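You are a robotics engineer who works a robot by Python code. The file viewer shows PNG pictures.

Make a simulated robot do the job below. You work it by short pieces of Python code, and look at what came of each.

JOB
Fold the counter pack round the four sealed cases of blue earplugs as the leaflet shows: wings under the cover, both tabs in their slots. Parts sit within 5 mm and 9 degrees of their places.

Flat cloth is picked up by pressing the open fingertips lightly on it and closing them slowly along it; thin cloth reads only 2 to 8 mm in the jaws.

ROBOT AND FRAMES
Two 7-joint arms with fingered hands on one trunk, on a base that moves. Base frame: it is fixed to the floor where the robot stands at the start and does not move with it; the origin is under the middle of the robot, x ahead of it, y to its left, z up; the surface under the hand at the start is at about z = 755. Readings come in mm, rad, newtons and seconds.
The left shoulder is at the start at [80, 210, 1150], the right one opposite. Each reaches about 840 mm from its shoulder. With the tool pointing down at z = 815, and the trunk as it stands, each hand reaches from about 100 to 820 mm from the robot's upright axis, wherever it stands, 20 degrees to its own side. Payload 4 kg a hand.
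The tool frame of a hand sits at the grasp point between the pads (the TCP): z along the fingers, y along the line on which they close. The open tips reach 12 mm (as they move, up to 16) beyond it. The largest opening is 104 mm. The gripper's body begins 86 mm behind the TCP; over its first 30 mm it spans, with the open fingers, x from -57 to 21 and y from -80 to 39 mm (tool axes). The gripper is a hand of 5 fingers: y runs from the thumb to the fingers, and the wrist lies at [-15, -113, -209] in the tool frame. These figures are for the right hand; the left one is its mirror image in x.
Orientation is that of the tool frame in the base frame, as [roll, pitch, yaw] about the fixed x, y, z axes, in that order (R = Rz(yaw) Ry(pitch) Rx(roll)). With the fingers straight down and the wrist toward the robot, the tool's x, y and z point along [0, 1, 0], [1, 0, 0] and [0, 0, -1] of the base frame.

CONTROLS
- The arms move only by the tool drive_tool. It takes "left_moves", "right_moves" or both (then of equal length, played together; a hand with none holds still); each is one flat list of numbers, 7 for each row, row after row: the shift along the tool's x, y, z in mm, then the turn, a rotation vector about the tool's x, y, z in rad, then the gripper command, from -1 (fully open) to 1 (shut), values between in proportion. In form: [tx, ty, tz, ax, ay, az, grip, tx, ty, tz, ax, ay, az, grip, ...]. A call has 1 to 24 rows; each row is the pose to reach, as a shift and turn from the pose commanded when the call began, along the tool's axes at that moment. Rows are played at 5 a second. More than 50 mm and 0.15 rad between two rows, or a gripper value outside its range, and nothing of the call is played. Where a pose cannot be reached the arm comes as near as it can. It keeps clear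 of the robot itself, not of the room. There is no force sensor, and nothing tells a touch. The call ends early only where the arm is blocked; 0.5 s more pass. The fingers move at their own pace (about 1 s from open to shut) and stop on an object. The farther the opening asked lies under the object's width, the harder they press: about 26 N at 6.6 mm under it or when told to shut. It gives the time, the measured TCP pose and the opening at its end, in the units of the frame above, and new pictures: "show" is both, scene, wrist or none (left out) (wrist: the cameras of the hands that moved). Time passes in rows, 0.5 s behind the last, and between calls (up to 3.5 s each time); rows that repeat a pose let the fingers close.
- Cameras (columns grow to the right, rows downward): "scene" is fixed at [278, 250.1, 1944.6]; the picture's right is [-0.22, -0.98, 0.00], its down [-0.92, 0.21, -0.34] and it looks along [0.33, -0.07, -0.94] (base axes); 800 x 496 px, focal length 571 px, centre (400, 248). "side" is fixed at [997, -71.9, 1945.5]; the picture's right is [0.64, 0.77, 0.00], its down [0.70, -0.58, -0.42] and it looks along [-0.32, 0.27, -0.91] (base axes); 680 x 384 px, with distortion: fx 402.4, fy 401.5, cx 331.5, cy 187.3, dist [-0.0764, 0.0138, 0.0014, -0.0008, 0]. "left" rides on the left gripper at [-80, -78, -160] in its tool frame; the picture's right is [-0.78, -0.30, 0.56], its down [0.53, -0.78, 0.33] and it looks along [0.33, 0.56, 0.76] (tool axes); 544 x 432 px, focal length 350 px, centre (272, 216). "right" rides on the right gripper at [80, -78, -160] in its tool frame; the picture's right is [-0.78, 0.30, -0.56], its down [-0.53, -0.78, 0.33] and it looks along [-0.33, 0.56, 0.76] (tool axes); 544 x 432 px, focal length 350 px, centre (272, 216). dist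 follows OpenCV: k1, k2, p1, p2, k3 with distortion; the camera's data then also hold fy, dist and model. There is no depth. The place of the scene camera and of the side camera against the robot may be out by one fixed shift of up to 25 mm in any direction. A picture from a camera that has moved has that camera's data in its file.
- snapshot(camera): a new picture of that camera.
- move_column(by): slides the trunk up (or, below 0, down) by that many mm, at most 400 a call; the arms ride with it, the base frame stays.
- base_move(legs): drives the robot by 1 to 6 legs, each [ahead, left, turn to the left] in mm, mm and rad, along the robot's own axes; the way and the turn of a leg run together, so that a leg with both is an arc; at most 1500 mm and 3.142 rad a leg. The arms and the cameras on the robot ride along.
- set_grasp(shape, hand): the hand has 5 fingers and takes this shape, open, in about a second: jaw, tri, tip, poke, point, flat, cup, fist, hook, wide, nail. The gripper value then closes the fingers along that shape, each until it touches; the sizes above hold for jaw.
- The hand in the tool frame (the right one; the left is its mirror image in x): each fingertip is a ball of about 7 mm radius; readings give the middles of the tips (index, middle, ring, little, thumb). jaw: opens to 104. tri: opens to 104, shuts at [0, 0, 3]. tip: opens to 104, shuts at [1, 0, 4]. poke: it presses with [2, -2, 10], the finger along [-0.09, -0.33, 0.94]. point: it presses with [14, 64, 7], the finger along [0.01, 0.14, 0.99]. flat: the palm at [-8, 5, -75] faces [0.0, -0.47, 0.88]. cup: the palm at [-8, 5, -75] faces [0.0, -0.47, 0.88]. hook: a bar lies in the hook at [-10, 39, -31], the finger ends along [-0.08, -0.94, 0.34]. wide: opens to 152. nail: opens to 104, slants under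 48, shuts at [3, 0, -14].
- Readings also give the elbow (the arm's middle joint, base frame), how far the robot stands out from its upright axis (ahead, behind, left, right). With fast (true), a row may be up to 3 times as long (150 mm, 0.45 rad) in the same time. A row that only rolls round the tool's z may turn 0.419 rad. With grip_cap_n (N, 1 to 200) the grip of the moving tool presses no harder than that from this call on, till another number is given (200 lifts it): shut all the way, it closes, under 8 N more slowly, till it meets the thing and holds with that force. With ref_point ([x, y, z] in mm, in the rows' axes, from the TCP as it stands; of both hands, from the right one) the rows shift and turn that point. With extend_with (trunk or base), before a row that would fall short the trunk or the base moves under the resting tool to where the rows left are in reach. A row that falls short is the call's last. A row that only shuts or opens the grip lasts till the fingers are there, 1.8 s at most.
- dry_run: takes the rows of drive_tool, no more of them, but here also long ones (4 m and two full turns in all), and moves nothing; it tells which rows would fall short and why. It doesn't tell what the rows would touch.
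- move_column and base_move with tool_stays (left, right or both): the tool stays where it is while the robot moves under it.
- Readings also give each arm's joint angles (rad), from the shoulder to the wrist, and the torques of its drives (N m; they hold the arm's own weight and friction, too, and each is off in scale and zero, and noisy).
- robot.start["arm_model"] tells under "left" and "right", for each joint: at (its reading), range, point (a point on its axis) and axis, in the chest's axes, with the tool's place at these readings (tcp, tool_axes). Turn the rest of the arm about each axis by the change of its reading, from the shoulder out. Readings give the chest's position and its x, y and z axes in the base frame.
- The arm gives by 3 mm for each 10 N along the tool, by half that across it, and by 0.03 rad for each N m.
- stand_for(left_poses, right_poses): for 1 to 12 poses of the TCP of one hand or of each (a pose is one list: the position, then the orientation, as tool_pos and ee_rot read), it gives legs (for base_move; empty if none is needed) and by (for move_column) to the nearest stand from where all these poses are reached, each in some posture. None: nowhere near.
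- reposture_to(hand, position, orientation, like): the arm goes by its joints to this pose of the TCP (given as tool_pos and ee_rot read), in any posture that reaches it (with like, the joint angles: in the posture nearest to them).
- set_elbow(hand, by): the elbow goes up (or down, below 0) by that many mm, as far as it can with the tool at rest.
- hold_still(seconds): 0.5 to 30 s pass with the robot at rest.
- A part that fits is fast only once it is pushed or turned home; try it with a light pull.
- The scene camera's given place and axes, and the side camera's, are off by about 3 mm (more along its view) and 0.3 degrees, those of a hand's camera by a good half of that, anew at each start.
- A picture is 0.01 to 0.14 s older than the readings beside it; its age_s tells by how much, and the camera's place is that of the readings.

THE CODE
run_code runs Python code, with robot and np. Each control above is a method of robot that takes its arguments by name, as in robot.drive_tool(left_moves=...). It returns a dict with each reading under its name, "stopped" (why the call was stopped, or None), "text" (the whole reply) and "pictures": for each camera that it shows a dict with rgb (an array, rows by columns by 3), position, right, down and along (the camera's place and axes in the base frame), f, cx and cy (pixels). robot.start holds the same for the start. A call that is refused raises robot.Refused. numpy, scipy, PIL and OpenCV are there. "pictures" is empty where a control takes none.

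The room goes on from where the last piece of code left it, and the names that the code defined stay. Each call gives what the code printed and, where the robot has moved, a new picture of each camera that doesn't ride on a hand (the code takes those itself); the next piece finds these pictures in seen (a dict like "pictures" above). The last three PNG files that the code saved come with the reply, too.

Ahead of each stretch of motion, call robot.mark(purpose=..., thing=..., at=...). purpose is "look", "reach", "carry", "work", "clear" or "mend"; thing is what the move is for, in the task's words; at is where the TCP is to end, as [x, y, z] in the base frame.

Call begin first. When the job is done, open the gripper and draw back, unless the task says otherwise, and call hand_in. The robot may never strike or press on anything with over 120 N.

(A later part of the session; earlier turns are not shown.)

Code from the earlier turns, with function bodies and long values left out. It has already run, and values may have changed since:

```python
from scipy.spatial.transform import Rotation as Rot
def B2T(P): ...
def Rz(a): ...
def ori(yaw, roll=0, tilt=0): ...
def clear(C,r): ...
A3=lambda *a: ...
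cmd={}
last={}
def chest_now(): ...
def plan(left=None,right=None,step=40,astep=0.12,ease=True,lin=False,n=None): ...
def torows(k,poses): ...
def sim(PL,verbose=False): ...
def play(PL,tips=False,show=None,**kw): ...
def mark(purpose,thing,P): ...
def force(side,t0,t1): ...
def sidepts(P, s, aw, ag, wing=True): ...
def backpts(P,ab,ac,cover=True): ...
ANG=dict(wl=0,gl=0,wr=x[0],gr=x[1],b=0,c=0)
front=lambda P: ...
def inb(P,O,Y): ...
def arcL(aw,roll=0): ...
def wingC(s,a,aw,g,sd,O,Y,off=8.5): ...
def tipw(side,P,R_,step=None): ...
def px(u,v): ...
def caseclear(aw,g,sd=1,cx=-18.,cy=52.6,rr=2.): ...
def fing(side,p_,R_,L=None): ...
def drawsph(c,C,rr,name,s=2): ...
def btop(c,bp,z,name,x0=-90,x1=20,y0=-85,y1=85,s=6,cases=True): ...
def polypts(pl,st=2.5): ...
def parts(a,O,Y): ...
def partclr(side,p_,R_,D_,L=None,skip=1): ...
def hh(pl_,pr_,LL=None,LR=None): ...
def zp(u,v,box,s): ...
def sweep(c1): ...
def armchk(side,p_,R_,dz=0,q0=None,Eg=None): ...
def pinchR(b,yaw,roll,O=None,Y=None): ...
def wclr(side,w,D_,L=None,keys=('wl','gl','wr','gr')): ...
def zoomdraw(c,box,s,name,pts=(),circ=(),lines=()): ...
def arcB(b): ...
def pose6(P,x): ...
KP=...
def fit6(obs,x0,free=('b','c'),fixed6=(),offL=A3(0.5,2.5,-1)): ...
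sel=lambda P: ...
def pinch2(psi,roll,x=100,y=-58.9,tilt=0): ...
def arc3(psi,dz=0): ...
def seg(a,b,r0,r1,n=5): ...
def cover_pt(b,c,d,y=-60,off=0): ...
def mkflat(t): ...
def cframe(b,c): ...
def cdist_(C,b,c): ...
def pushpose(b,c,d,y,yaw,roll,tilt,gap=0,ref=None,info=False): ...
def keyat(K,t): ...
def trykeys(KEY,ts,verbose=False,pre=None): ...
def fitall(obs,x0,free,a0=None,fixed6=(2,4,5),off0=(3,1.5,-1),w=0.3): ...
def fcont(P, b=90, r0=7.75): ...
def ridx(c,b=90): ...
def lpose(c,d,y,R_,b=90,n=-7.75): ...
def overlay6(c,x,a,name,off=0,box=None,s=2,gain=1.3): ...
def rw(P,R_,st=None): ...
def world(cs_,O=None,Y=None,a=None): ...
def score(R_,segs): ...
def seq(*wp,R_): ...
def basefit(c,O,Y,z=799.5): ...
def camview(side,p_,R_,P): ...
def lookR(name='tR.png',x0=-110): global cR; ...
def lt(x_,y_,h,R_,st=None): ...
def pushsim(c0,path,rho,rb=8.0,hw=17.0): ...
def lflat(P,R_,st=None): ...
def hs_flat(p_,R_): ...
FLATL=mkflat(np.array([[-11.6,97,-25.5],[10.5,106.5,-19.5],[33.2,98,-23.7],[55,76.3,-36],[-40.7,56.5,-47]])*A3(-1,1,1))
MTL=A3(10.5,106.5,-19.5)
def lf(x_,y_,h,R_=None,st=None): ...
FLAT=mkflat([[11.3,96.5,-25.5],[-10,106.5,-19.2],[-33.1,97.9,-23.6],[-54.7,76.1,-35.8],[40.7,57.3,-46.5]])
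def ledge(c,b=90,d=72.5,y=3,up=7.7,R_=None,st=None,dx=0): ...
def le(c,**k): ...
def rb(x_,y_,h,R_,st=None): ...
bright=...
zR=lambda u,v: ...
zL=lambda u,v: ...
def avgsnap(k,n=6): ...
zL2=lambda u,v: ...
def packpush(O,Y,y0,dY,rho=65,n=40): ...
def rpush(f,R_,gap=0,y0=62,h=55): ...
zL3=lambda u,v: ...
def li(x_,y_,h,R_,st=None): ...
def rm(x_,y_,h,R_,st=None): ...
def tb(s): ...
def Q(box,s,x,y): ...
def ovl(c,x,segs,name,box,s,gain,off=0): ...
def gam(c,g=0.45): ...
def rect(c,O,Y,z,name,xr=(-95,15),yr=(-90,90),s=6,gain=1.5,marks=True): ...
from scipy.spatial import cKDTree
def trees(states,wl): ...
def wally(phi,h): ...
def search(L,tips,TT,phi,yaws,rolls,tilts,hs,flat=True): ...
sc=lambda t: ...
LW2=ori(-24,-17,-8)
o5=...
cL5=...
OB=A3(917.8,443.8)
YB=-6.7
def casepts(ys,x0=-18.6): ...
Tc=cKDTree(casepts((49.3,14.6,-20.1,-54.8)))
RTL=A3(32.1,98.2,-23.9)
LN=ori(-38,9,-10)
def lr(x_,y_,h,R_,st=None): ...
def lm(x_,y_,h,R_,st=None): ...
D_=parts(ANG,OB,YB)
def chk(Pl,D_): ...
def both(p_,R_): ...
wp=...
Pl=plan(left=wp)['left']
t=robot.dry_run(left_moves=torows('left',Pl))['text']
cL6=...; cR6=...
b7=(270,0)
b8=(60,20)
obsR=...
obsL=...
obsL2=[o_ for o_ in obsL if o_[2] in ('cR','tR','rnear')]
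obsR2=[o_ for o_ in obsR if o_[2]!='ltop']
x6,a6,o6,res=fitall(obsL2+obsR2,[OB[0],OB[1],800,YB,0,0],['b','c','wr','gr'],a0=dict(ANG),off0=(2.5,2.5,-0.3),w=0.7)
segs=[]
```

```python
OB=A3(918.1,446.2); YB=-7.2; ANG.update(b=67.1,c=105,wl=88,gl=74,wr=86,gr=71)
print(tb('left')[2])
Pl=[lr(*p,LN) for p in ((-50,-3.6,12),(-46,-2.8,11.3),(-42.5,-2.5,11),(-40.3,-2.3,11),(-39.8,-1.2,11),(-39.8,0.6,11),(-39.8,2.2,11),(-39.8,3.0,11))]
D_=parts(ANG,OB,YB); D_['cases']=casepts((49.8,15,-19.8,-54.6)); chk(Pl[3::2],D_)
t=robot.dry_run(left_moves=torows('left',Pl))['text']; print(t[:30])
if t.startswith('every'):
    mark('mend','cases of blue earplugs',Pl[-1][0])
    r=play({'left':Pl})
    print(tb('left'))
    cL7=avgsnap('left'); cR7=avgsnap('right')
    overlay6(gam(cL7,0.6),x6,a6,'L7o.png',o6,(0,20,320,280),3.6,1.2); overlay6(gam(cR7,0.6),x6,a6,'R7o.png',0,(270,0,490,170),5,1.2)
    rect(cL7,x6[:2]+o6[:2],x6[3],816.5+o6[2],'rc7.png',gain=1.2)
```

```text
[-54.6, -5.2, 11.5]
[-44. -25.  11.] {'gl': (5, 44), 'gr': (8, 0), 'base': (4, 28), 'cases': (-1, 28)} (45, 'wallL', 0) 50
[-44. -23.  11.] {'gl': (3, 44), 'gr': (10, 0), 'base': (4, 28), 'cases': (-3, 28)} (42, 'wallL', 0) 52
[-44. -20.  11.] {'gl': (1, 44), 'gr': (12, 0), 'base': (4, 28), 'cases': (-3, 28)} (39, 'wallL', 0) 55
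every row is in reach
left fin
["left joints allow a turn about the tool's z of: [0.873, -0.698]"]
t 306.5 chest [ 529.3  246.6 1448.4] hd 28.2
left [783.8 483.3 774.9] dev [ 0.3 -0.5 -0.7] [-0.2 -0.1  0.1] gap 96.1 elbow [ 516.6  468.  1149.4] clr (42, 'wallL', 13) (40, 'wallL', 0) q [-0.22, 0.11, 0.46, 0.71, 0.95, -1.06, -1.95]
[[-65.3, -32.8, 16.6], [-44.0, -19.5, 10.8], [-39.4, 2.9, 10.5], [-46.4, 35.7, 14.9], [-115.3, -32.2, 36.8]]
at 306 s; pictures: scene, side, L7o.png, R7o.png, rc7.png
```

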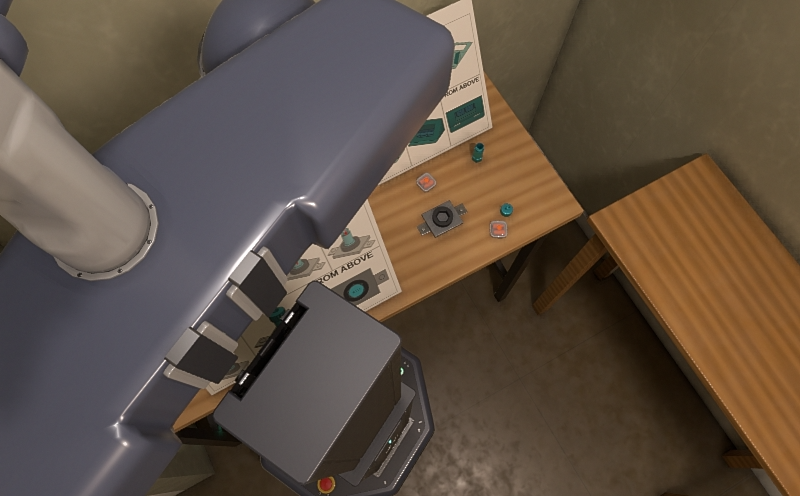

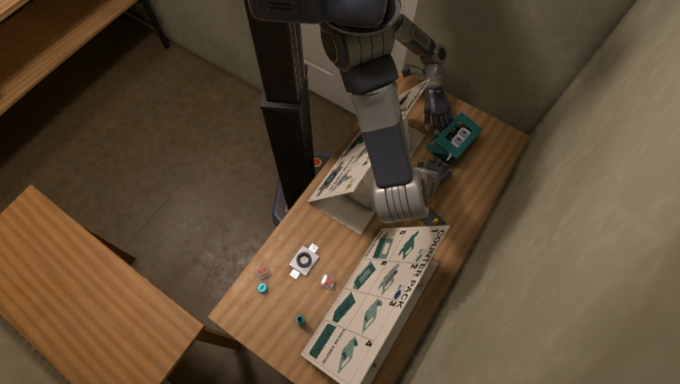

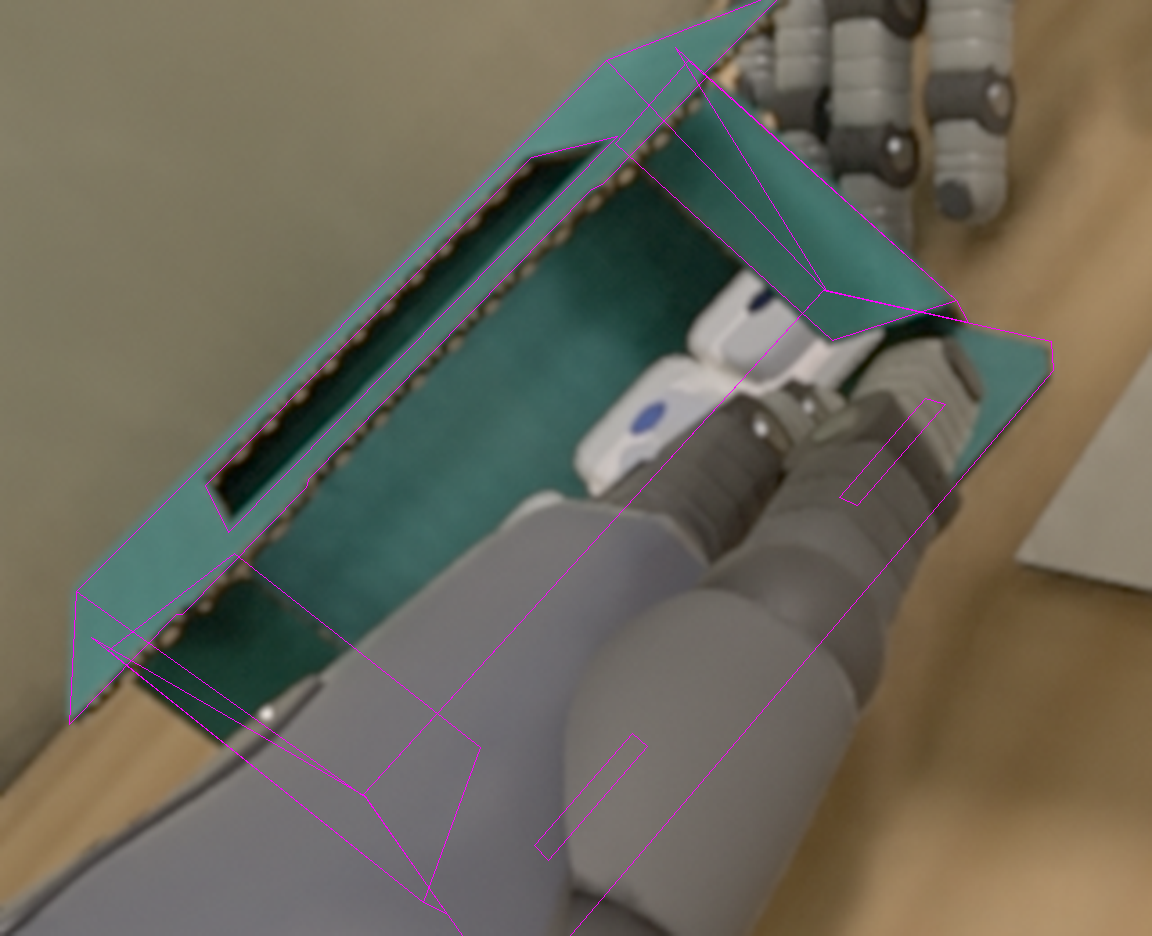

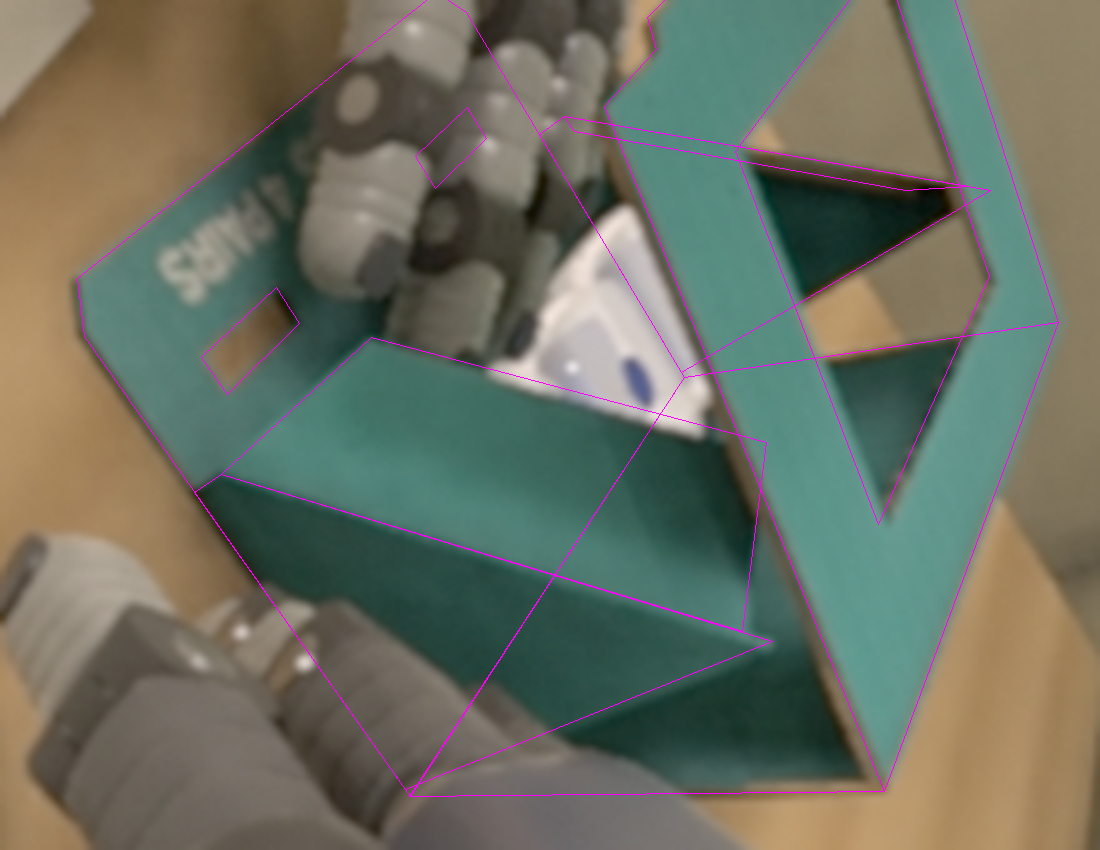

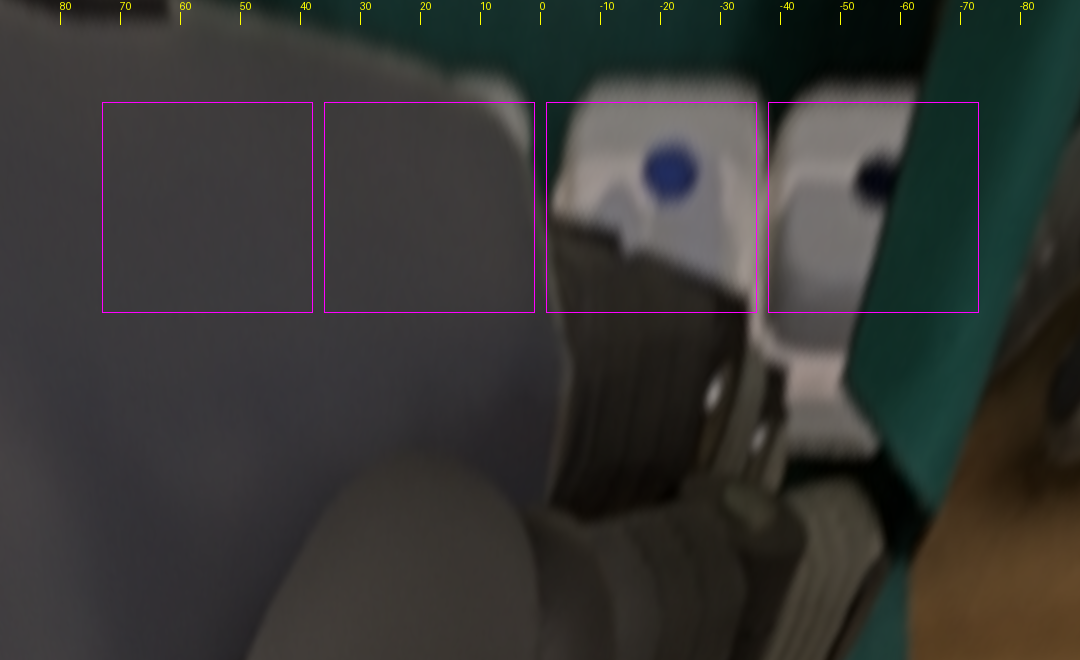

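```python
def onb(c,uv,z,O,Y):
    d=np.array(c['along'])+(uv[0]-c['cx'])/c['f']*np.array(c['right'])+(uv[1]-c['cy'])/c['f']*np.array(c['down'])
    p=B2T(np.array(c['position'])); d=B2T(np.array(c['position'])+d)-p; P=p+d*(z-p[2])/d[2]; return inb(P,O,Y)
def dot(c,uv,r_=6):
    im=np.asarray(c['rgb'],float); u0,v0=int(round(uv[0])),int(round(uv[1])); W=im[v0-r_:v0+r_+1,u0-r_:u0+r_+1]
    w=np.clip(np.percentile(W[...,0],75)*0.75-W[...,0],0,None); V,U=np.mgrid[-r_:r_+1,-r_:r_+1]; return u0+(w*U).sum()/w.sum(),v0+(w*V).sum()/w.sum()
for c,uv in ((cR6,Q(b7,5,621,381)),(cR7,Q(b7,5,638,383))): print(onb(c,dot(c,uv),816.5,OB,YB))
print('case3',onb(cL6,dot(cL6,Q(b8,3.6,384,438)),816.5+o6[2],OB+o6[:2],YB),onb(cL7,dot(cL7,Q((0,20),3.6,648,417)),816.5+o6[2],OB+o6[:2],YB))
# closing poses
def led(b,c,R_,tip=MTL,y=0,d=72.5,up=7.7,st=None):
    o_,E=cframe(b,c); return (o_+E@A3(d,y,0)+A3(0,0,up)-R_@tip,R_,-1.0)+((st,) if st else ())
ch=chest_now(); q0=np.array(last['r']['left_joint angles']); out=[]
ST=[(67,105),(80,121),(90,134.3)]
TC=[cKDTree(np.vstack([parts(dict(ANG,b=b_,c=c_),OB,YB)[k] for k in ('c',)])) for b_,c_ in ST]
for nm,tip,i0 in (('mid',MTL,14),('ring',RTL,28)):
 for y in (0,-8,8):
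  for yaw in range(-40,-15,4):
    for roll in range(-12,13,4):
      for tilt in range(-15,11,5):
        R_=ori(yaw,roll,tilt); dm=99; hc=(99,); sh=99
        for (b_,c_),T_ in zip(ST,TC):
            w=led(b_,c_,R_,tip,y); C,rr=fing('left',*w[:2],FLATL); d=T_.query(C)[0]-rr-0.75
            sh=min(sh,d[i0+1:i0+14].min()); dm=min(dm,np.delete(d,range(i0,i0+14)).min(),(C[:,2]-rr-800).min(),(Tc.query(C)[0]-rr).min()); hc=min(hc,clear(*hs_flat(*w[:2])))
        if dm>1.5 and hc[0]>20: out.append((nm,y,yaw,roll,tilt,round(float(dm),1),round(float(sh),1),hc,round(np.degrees(Rot.from_matrix(R_@LN.T).magnitude()))))
out.sort(key=lambda t:-min(t[5]*8,t[7][0])+0.1*t[8]); print(len(out))
for t in out[:14]: print(t)
print([t for t in out if t[1]==0][:8])
```

```text
[-18.1  12.9]
[-15.6  19. ]
case3 [-16.  -21.9] [-13.8 -21.7]
327
('mid', 8, -40, 4, 10, 6.2, 3.6, (48, 'K', 8), 21)
('mid', 8, -40, 4, 5, 5.7, 3.0, (46, 'wallL', 0), 16)
('mid', 0, -40, 4, 5, 5.5, 3.0, (52, 'K', 8), 16)
('mid', 8, -40, 0, 10, 5.7, 3.6, (44, 'K', 8), 22)
('mid', -8, -40, 4, 5, 5.4, 3.1, (46, 'K', 8), 16)
('mid', 0, -40, 4, 10, 5.7, 3.5, (42, 'K', 8), 21)
('mid', 0, -40, 0, 5, 5.1, 3.0, (47, 'K', 8), 18)
('mid', -8, -40, 0, 5, 5.1, 3.0, (42, 'K', 8), 18)
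('mid', 8, -40, 0, 5, 5.1, 3.0, (53, 'K', 8), 18)
('mid', 0, -40, 4, 0, 4.9, 2.5, (43, 'wallL', 0), 11)
('mid', -8, -40, 4, 0, 4.9, 2.5, (51, 'wallL', 0), 11)
('mid', 8, -40, 8, 10, 5.0, 3.5, (48, 'wallL', 0), 20)
('mid', 8, -36, 0, 5, 4.9, 3.1, (44, 'K', 8), 18)
('mid', 0, -40, 8, 10, 4.9, 3.5, (47, 'K', 8), 20)
[('mid', 0, -40, 4, 5, 5.5, 3.0, (52, 'K', 8), 16), ('mid', 0, -40, 4, 10, 5.7, 3.5, (42, 'K', 8), 21), ('mid', 0, -40, 0, 5, 5.1, 3.0, (47, 'K', 8), 18), ('mid', 0, -40, 4, 0, 4.9, 2.5, (43, 'wallL', 0), 11), ('mid', 0, -40, 8, 10, 4.9, 3.5, (47, 'K', 8), 20), ('mid', 0, -36, 0, 5, 4.8, 3.0, (38, 'K', 8), 18), ('mid', 0, -36, 4, 5, 4.7, 3.0, (43, 'K', 8), 16), ('mid', 0, -40, 0, 10, 5.7, 3.5, (38, 'K', 8), 22)]
at 306 s; pictures: none, as the robot has not moved
```

```python
LC=ori(-39,4,3)
wp=[lr(-46,2,11.5,LN,5),lm(-64,-17,20,ori(-38,8,-8),18),lm(-86,-10,50,ori(-38,6,-5),26),lm(-87,-4,76,ori(-39,5,-2),24),lm(-70,-1,90,ori(-39,4,1),18),led(67,105,LC,up=15,d=73.5,st=16),led(67,105,LC,up=10.5,d=73,st=5)]
Pl=plan(left=wp)['left']; D_=parts(ANG,OB,YB); D_.pop('base'); D_['cases']=casepts((55.8,21,-19.8,-54.6),-16.5); chk(Pl,D_); sim({'left':Pl})
t=robot.dry_run(left_moves=torows('left',Pl))['text']; print(t[:30])
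zz=[partclr('left',w[0],w[1],D_,FLATL,0).get('c',(15,))[0] for w in Pl]
if t.startswith('every') and min(clear(*hs_flat(*w[:2]))[0] for w in Pl)>25 and min(zz[:-2])>=6:
    mark('reach','cover of the counter pack',Pl[-1][0])
    r=play({'left':Pl})
    print(tb('left'))
    cL8=avgsnap('left'); cR8=avgsnap('right')
    overlay6(gam(cL8,0.6),x6,a6,'L8o.png',o6,(0,40,360,330),3.2,1.2); overlay6(gam(cR8,0.6),x6,a6,'R8o.png',0,(270,0,490,170),5,1.2)
    rect(cL8,x6[:2]+o6[:2],x6[3],810+o6[2],'rc8.png',gain=1.2)
```

```text
[-46. -21.  12.] {'gl': (3, 44), 'gr': (13, 0), 'cases': (3, 28)} (40, 'wallL', 0) 55
[-52. -21.  12.] {'gl': (5, 43), 'cases': (8, 28)} (40, 'wallL', 0) 58
[-65. -17.  21.] {'gl': (12, 42)} (40, 'wallL', 0) 69
[-82. -12.  39.] {} (40, 'wallL', 0) 86
[-87.  -8.  61.] {'c': (14, 28)} (40, 'wallL', 0) 100
[-86.  -3.  80.] {'c': (13, 28)} (40, 'wallL', 0) 112
[-72.  -1.  90.] {'c': (14, 14)} (47, 'wallL', 0) 115
[-54.  -0.  86.] {'c': (10, 14)} (52, 'wallL', 0) 106
[-48.   0.  83.] {'c': (7, 14)} (53, 'wallL', 0) 102
[-47.  -0.  79.] {'c': (4, 14)} (53, 'wallL', 0) 100
sim left 10 rows arm (41, 'wallL', 13, 0) hand (40, 'wallL', 0, 0) err 0.0 elbow [ 463.8  456.2 1150.2] [-0.32, -0.06, 0.33, 1.32, 0.65, -1.16, -1.39]
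every row is in reach
left fin
["left joints allow a turn about the tool's z of: [2.269, -3.665]"]
t 308.7 chest [ 529.   246.6 1448.4] hd 28.2
left [778.6 510.1 865.9] dev [-1.6 -0.4 -0.1] [-0.1  0.1 -0.1] gap 96.1 elbow [ 461.5  458.7 1150.1] clr (56, 'wallL', 13) (53, 'wallL', 0) q [-0.33, -0.07, 0.33, 1.33, 0.65, -1.16, -1.39]
[[-70.1, -14.0, 85.3], [-49.5, 0.3, 79.0], [-44.4, 22.2, 82.2], [-49.6, 53.6, 93.8], [-116.5, -17.2, 112.7]]
at 309 s; pictures: scene, side, L8o.png, R8o.png, rc8.png
```

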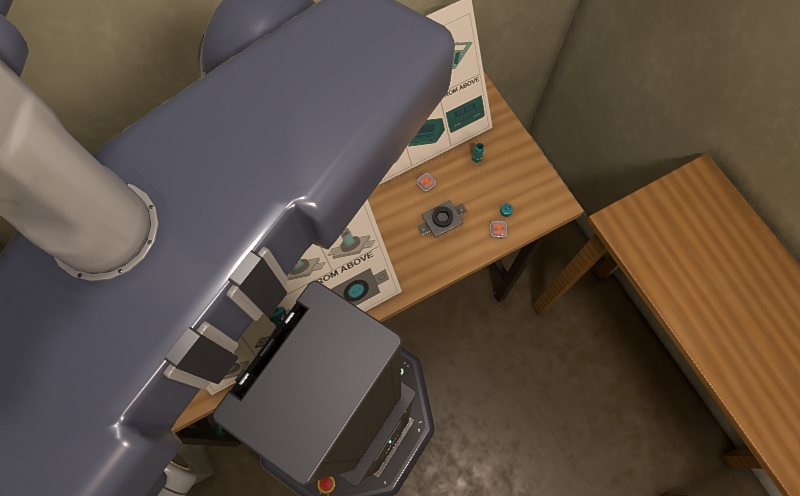

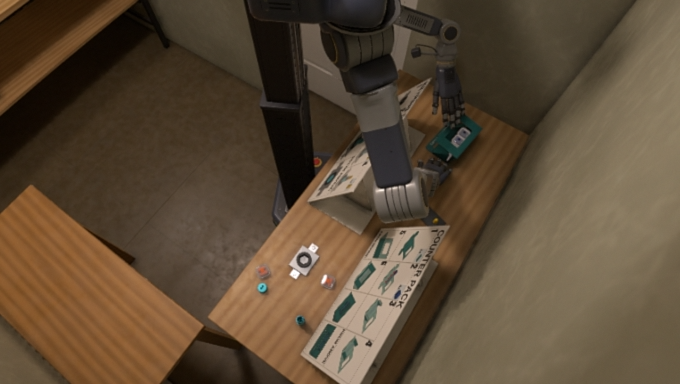

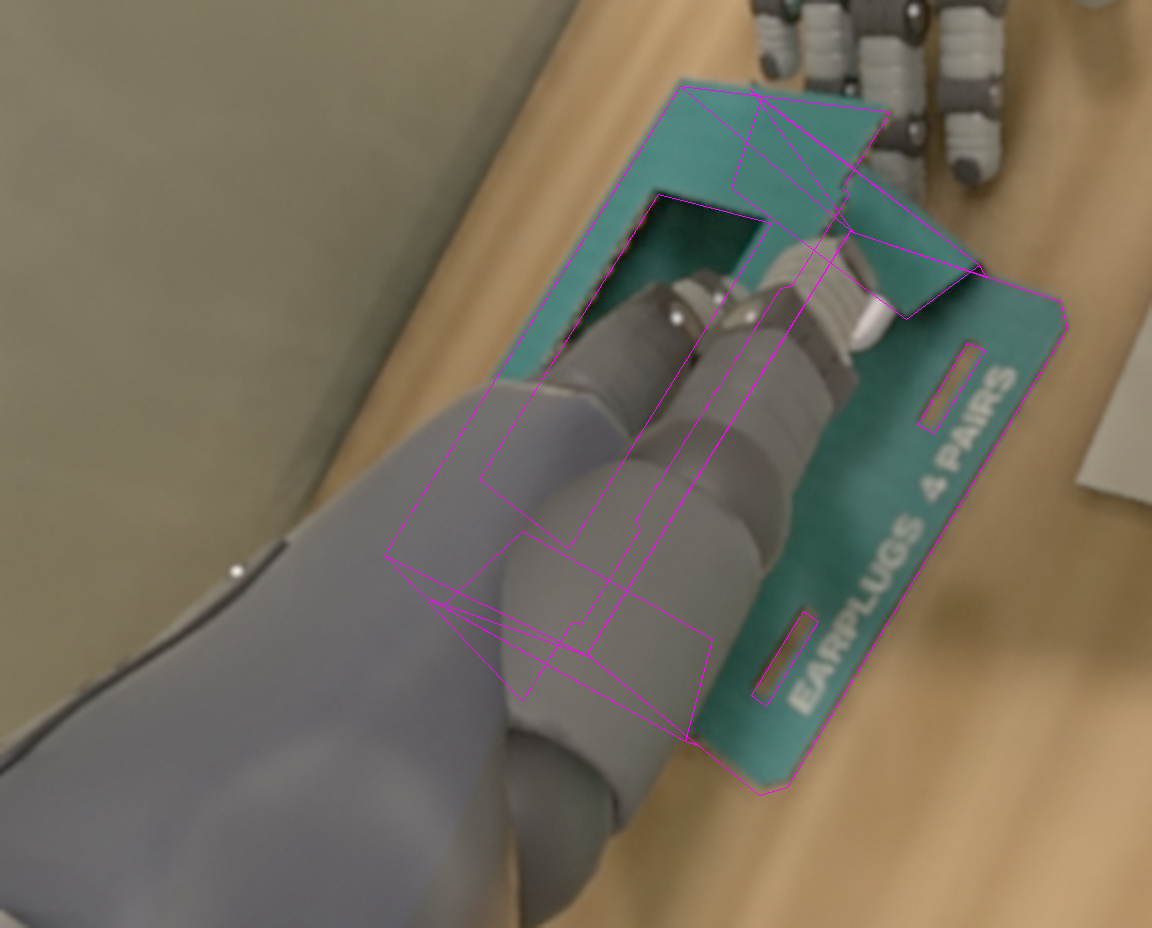

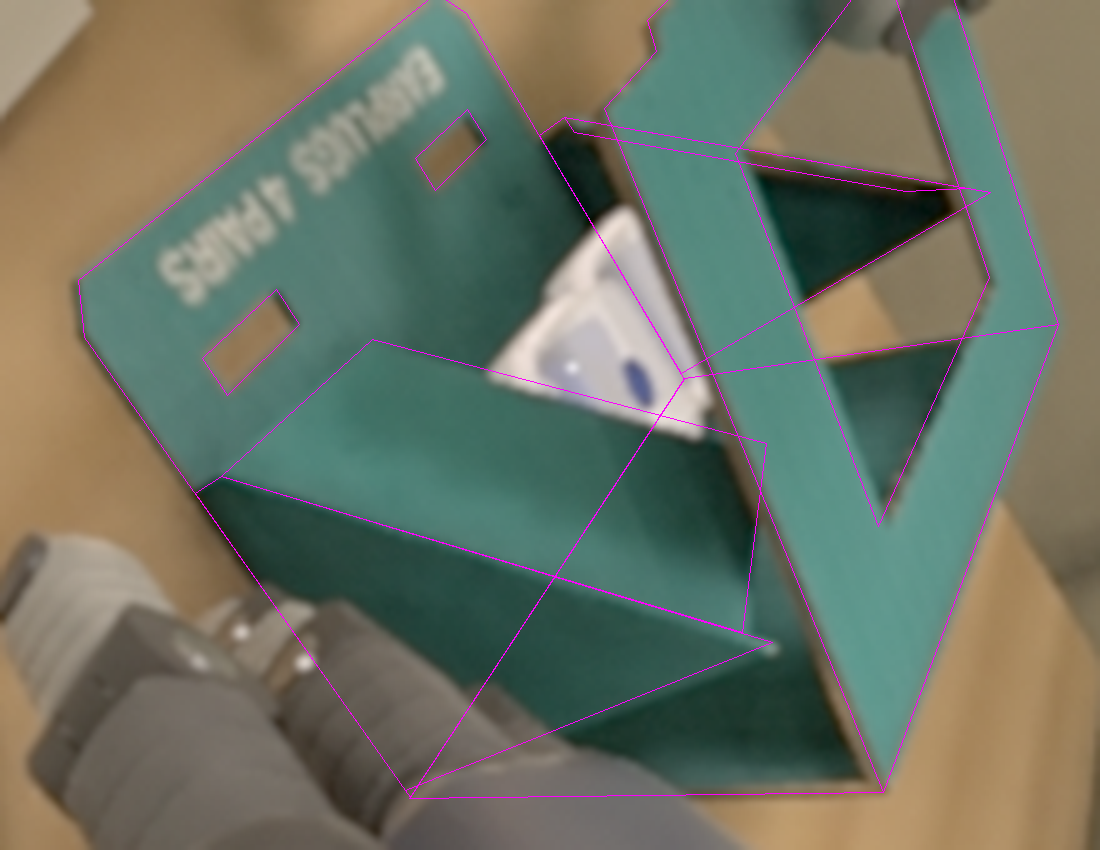

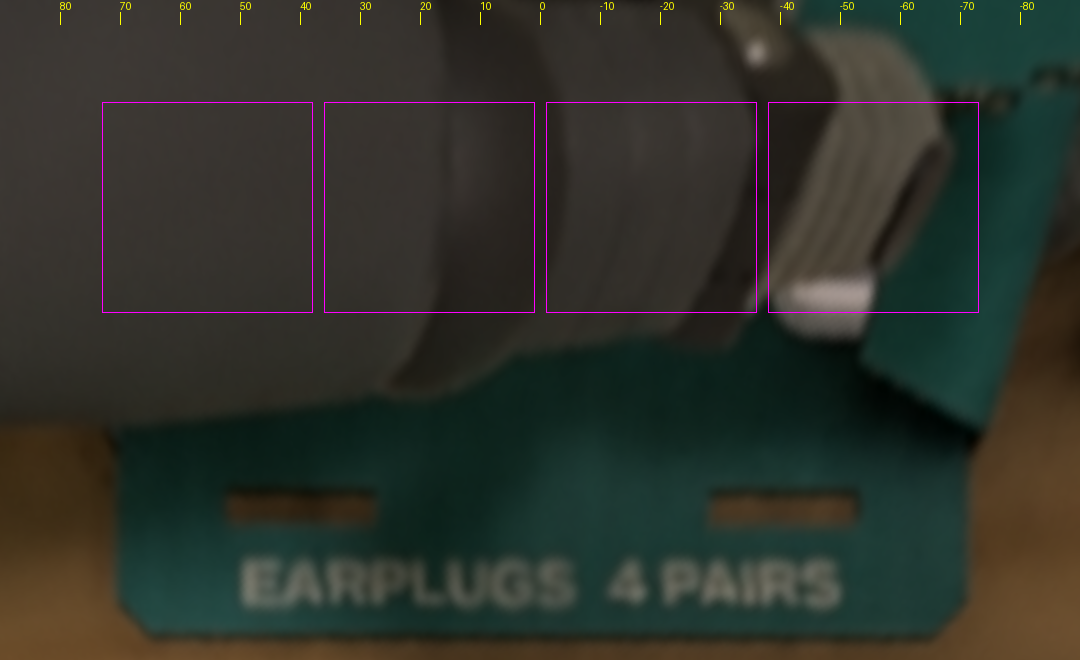

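```python
rect(cR8,OB,YB,812,'rc8.png',xr=(-55,15),yr=(-40,80),s=9,gain=1.0)
rect(cR6,OB,YB,812,'rc6.png',xr=(-55,15),yr=(-40,80),s=9,gain=1.0)
for f in np.linspace(0,1,6):
    b_,c_=67+22*f,105+29.3*f; o_,E=cframe(b_,c_); P=o_+E@A3(72.5,0,0); print(round(b_,1),round(c_,1),np.round(inb(P,OB,YB),1),round(P[2]-800,1),'tab',np.round(backpts(A3(155.3,0,0),b_,c_),1))
```

```text
67.0 105.0 [-47.  -0.] 68.5 tab [[-66.1   0.   71.2]]
71.4 110.9 [-52.2  -0. ] 57.3 tab [[-71.5   0.   56.6]]
75.8 116.7 [-55.2   0. ] 45.8 tab [[-74.    0.   41.7]]
80.2 122.6 [-56.   0.] 34.5 tab [[-73.8   0.   27. ]]
84.6 128.4 [-54.8  -0. ] 23.7 tab [[-71.    0.   13.2]]
89.0 134.3 [-51.7  -0. ] 13.8 tab [[-65.7   0.    0.5]]
at 309 s; pictures: rc8.png, rc6.png
```

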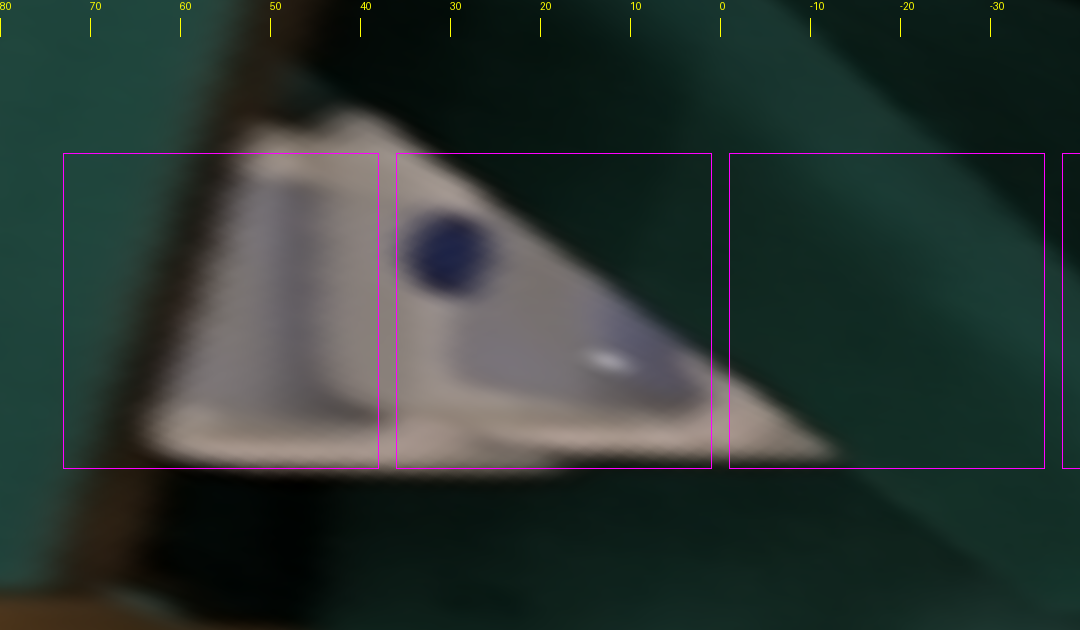

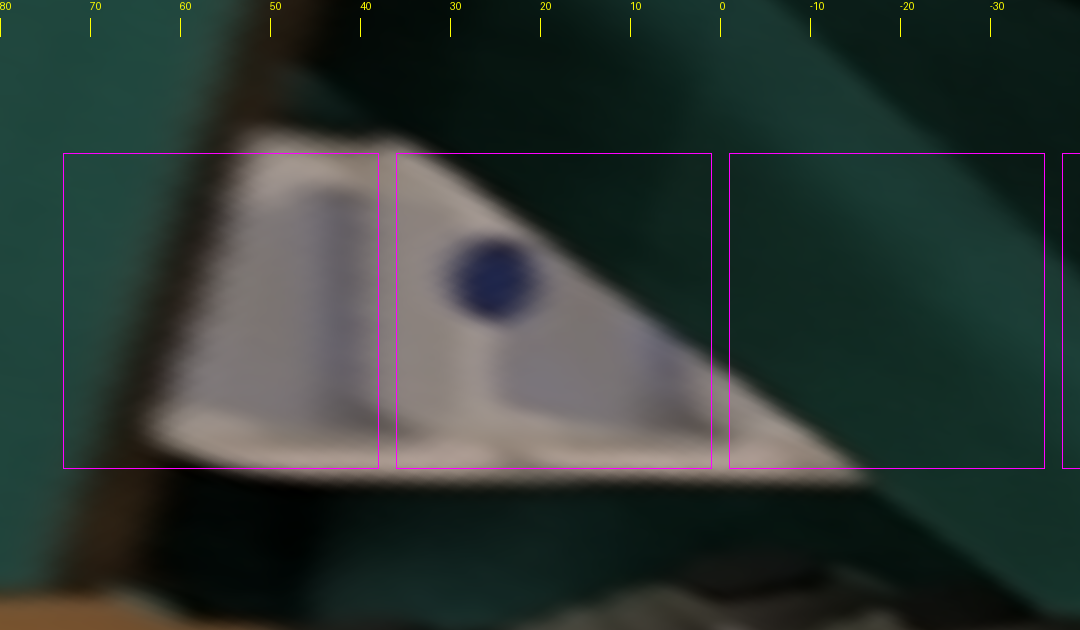

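```python
cx_=Rz(YB)@A3(1.2,0,0)
def lef(f,up=7.7,db=0,dx=0):
    w=led(67+22*f+db,105+29.3*f,LC,up=up); return (w[0]+cx_+Rz(YB)@A3(dx,0,0),LC,-1.0)
Pl=[lef(0,up=8.5)]+[lef(f) for f in (0.05,0.14,0.26,0.40,0.54,0.67,0.77,0.84,0.88)]
sim({'left':Pl}); t=robot.dry_run(left_moves=torows('left',Pl))['text']; print(t[:30],min(hh(w,cmd['right'],FLATL,FLAT)[0] for w in Pl))
if t.startswith('every'):
    mark('work','cover of the counter pack',lef(1)[0])
    r=play({'left':Pl}); tq1=np.array(r['left_joint torques'])
    print(tb('left'))
    cL9=avgsnap('left'); cR9=avgsnap('right'); a9=dict(a6,b=86.4,c=130.8)
    overlay6(gam(cL9,0.6),x6,a9,'L9o.png',o6,(60,0,400,290),3.4,1.2); overlay6(gam(cR9,0.6),x6,a9,'R9o.png',0,(270,0,490,170),5,1.2)
```

```text
sim left 10 rows arm (54, 'wallL', 13, 3) hand (52, 'wallL', 0, 5) err 0.0 elbow [ 477.8  457.9 1148.8] [-0.31, -0.01, 0.35, 1.1, 0.69, -1.04, -1.54]
every row is in reach
left fin 79
["left joints allow a turn about the tool's z of: [2.094, -0.698]"]
t 311.0 chest [ 529.2  246.5 1448.4] hd 28.2
left [774.9 509.8 813.8] dev [-0.2 -1.4 -0.4] [-0.2 -0.2  0. ] gap 96.1 elbow [ 475.7  459.1 1147. ] clr (55, 'wallL', 13) (53, 'wallL', 0) q [-0.3, -0.02, 0.34, 1.11, 0.7, -1.04, -1.54]
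[[-73.7, -14.6, 33.7], [-53.5, -0.3, 26.8], [-48.0, 21.6, 30.7], [-53.3, 53.0, 42.2], [-120.2, -17.9, 60.8]]
at 311 s; pictures: scene, side, L9o.png, R9o.png
```

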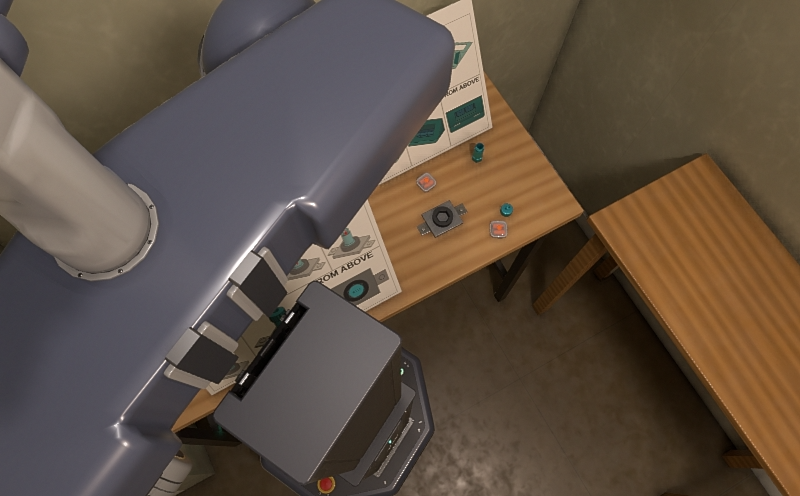

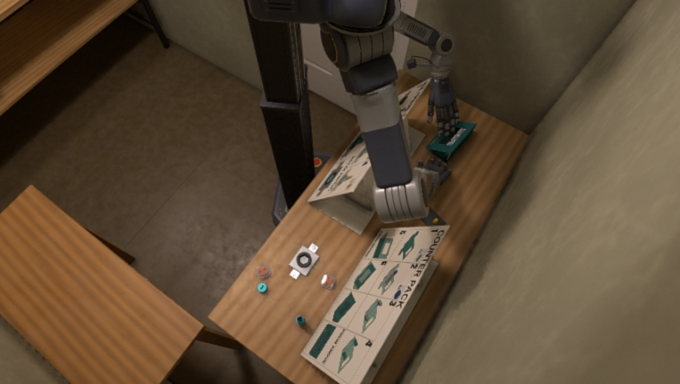

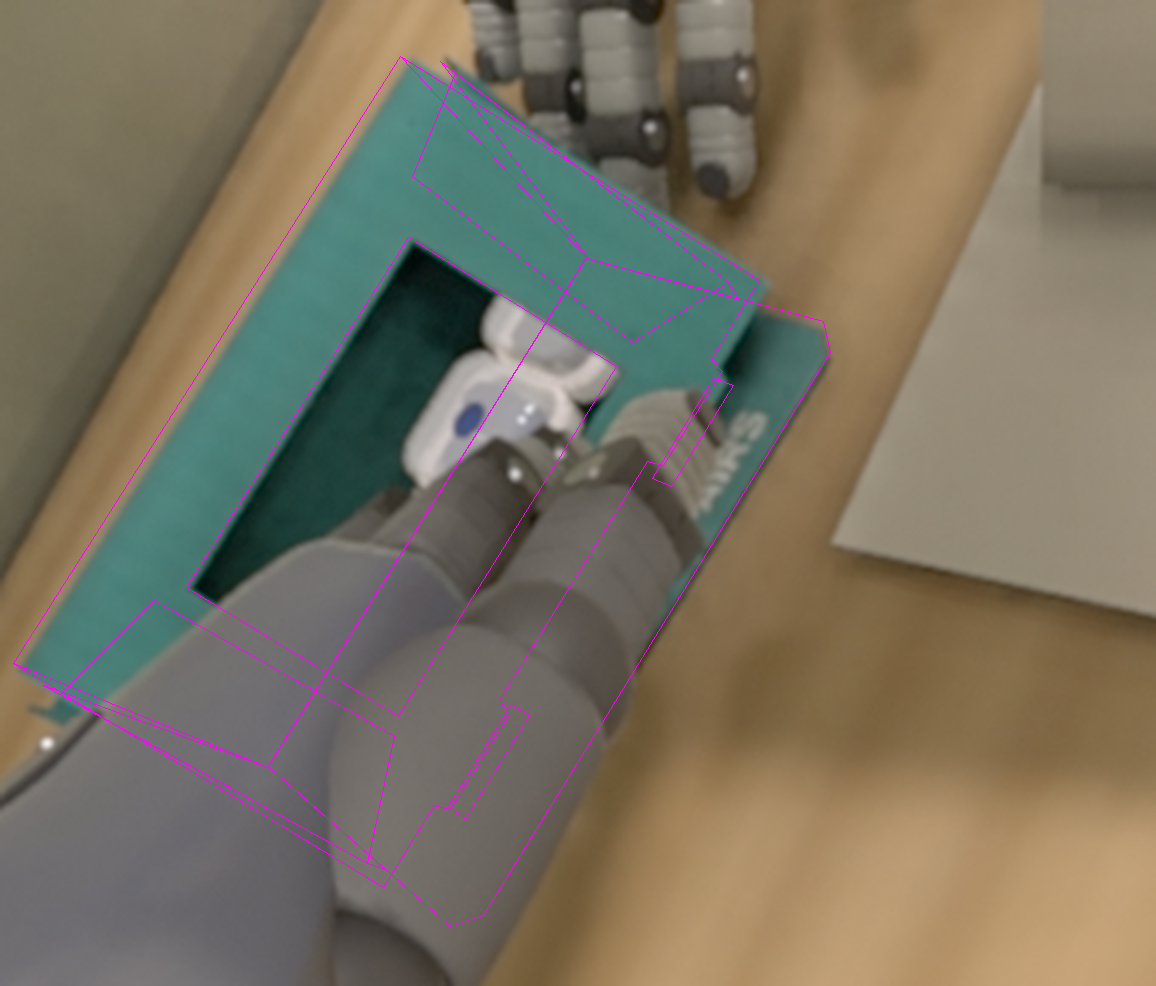

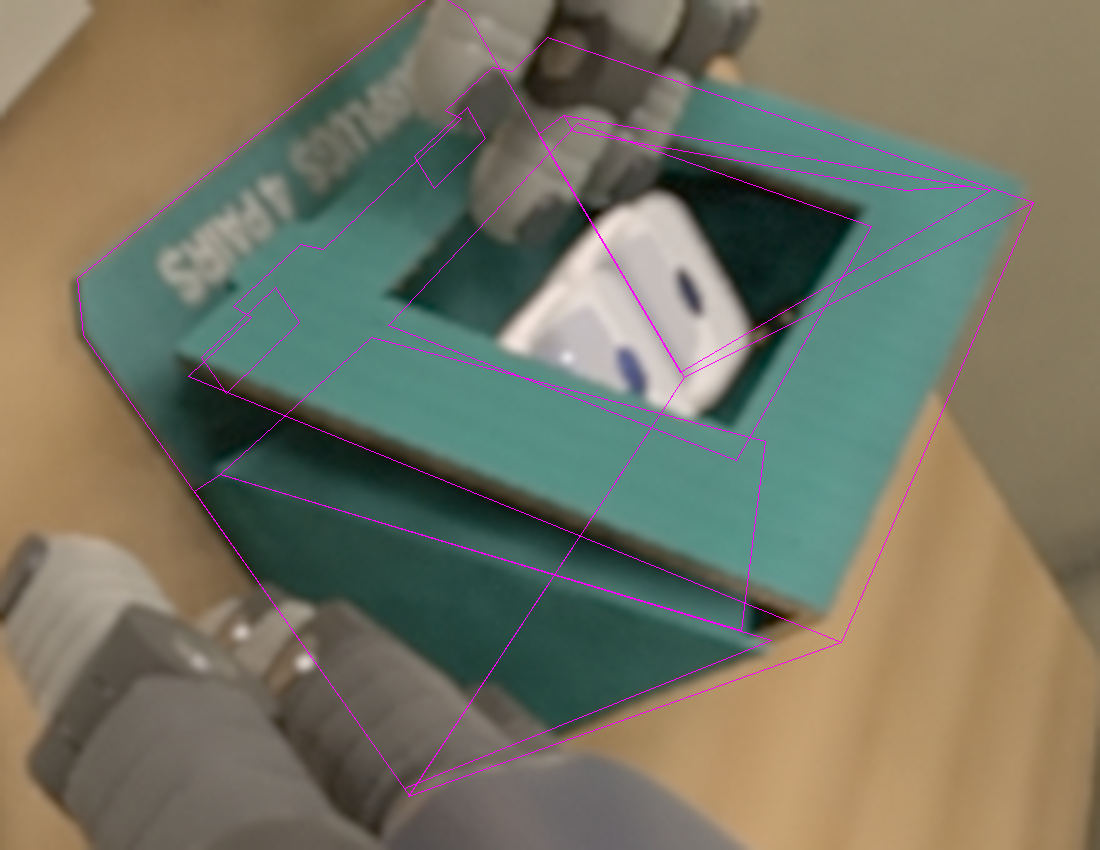

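```python
b9=(60,0)
obsR=[('R',cR9,k,Q(b7,5,*v)) for k,v in dict(tR=(826,615),tL=(1026,186),cR=(175,349),wnR=(732,428),wnL=(866,206),wfR=(385,295),bFR1=(75,283),bFR2=(80,332),rtop=(770,648)).items()]
obsL=[('L',cL9,k,Q(b9,3.4,*v)) for k,v in dict(tR=(409,58),tL=(17,670),cR=(770,286),wnR=(415,243),wnL=(192,592),wfR=(622,370),bFR2=(824,322),bFR1=(832,355),ltop=(29,709),rtop=(447,60)).items()]
x9,a9,o9,res=fitall(obsL+obsR,[OB[0],OB[1],800,YB,0,0],['b','c','wl','wr'],a0=dict(ANG,b=87,c=130),off0=(2.3,3,-1),w=0.7); print(x9,a9,o9,res)
print('tab',backpts(A3(155.3,0,0),a9['b'],a9['c']),'ledge',backpts(A3(136,0,0),a9['b'],a9['c']))
overlay6(gam(cL9,0.6),x9,a9,'L9o.png',o9,(50,150,130,230),12,1.2); overlay6(gam(cR9,0.6),x9,a9,'R9o.png',0,(270,0,490,170),5,1.2)
```

```text
[918.1 446.3 800.   -7.3   0.    0. ] {'wl': 83.8, 'gl': 74, 'wr': 84.5, 'gr': 71, 'b': 89.3, 'c': 127.2} [ 2.3  3.2 -1.3] [0.5 0.3 0.6 0.8 0.7 1.2 0.7 0.5 0.3 0.9 0.8 0.1 0.9 2.  0.4 1.5 1.5 0.8 0.8]
tab [[-73.    0.    8.9]] ledge [[-57.5   0.   20.4]]
at 311 s; pictures: L9o.png, R9o.png
```

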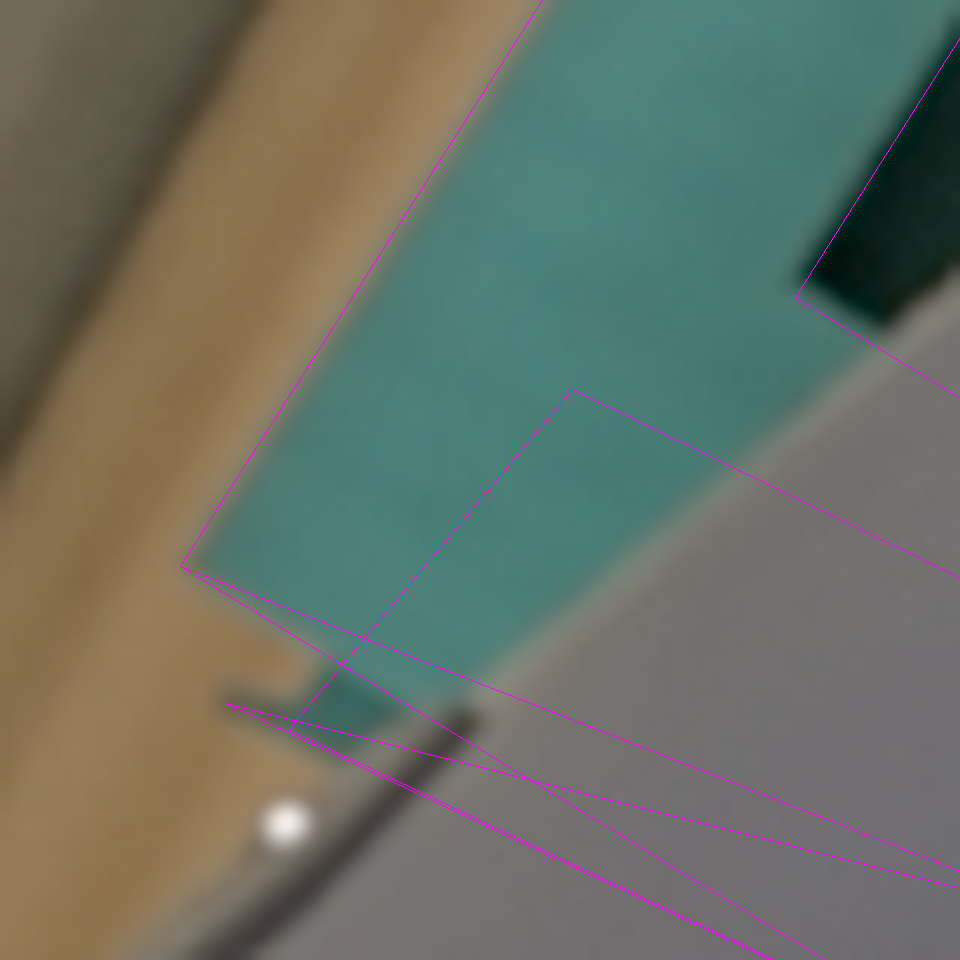

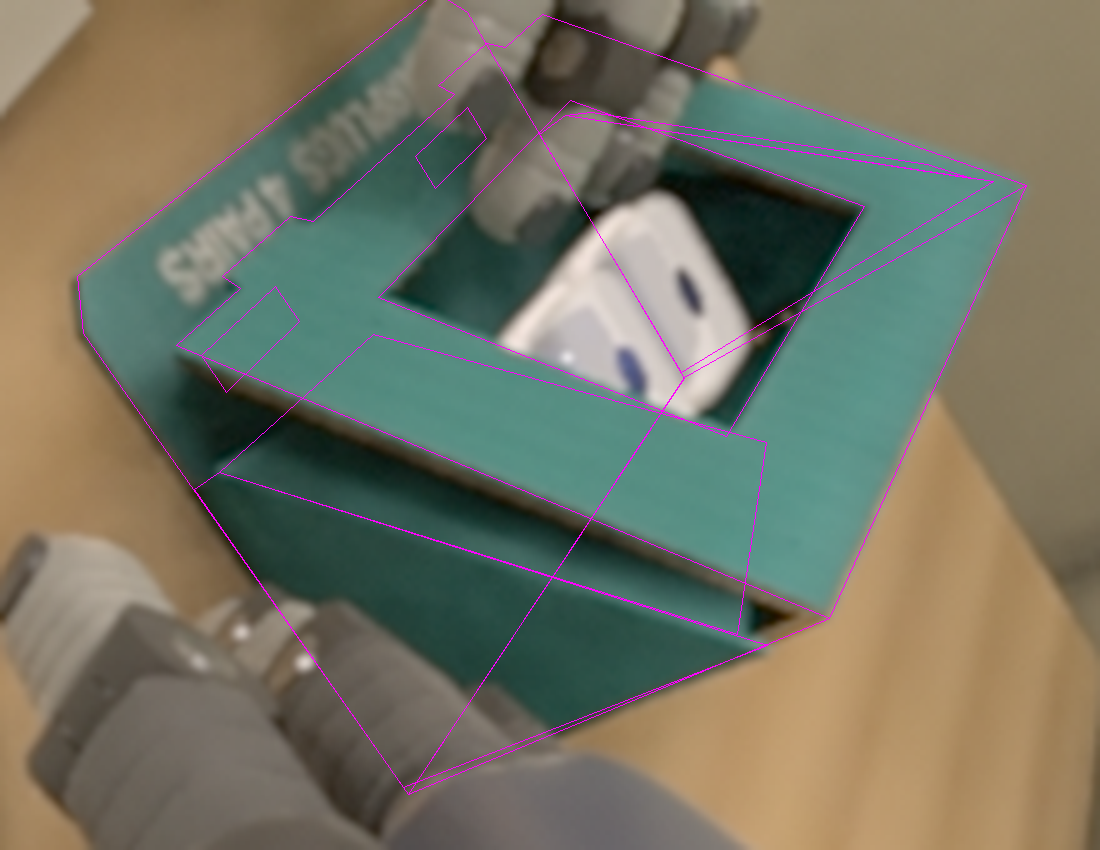

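```python
m0=cmd['left'][0]+cmd['left'][1]@MTL
def lmd(dx,dh,f=1):
    R_=ori(-39+4*f,4-4*f,3); return (m0+Rz(YB)@A3(dx,0.6*f,dh)-R_@MTL,R_,-1.0)
Pl=[lmd(1.2,-1.2,0.2),lmd(3,-3.1,0.5),lmd(4.6,-5,0.8),lmd(5.7,-6.6),lmd(6.1,-7.8),lmd(6.1,-8.6)]
sim({'left':Pl}); t=robot.dry_run(left_moves=torows('left',Pl))['text']; print(t[:30])
if t.startswith('every') and min(clear(*hs_flat(*w[:2]))[0] for w in Pl)>25:
    mark('work','tabs of the counter pack',Pl[-1][0])
    r=play({'left':Pl}); print(force('left',tq1,r['left_joint torques']))
    print(tb('left'))
    cL10=avgsnap('left'); cR10=avgsnap('right'); a10=dict(a9,b=89.5,c=134.5)
    overlay6(gam(cL10,0.6),x9,a10,'L10o.png',o9,(50,0,330,240),4.2,1.2); overlay6(gam(cR10,0.6),x9,a10,'R10o.png',0,(270,0,490,170),5,1.2)
    bright(gam(cR10,0.6),'zR.png',(290,15,400,105),10,1.2)
```

```text
sim left 6 rows arm (59, 'wallL', 13, 0) hand (35, 'K', 8, 4) err 0.0 elbow [ 460.3  456.7 1150.6] [-0.34, -0.07, 0.3, 1.12, 0.72, -0.87, -1.48]
every row is in reach
left fin
["left joints allow a turn about the tool's z of: [2.269, -0.524]"]
t 312.6 chest [ 529.1  246.5 1448.4] hd 28.2
left [778.2 505.2 805.3] dev [ 0.1 -0.4  0.5] [-0.1 -0.1  0. ] gap 0.0 elbow [ 455.2  458.7 1151.8] clr (77, 'wallL', 13) (35, 'K', 8) q [-0.34, -0.07, 0.29, 1.12, 0.73, -0.87, -1.48]
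[ 1.6 -0.8 -1.6]
[[-64.3, -15.3, 25.0], [-44.7, -0.2, 21.1], [-43.4, 23.2, 24.3], [-51.2, 53.4, 37.6], [-113.7, -22.7, 49.4]]
at 313 s; pictures: scene, side, L10o.png, R10o.png, zR.png
```

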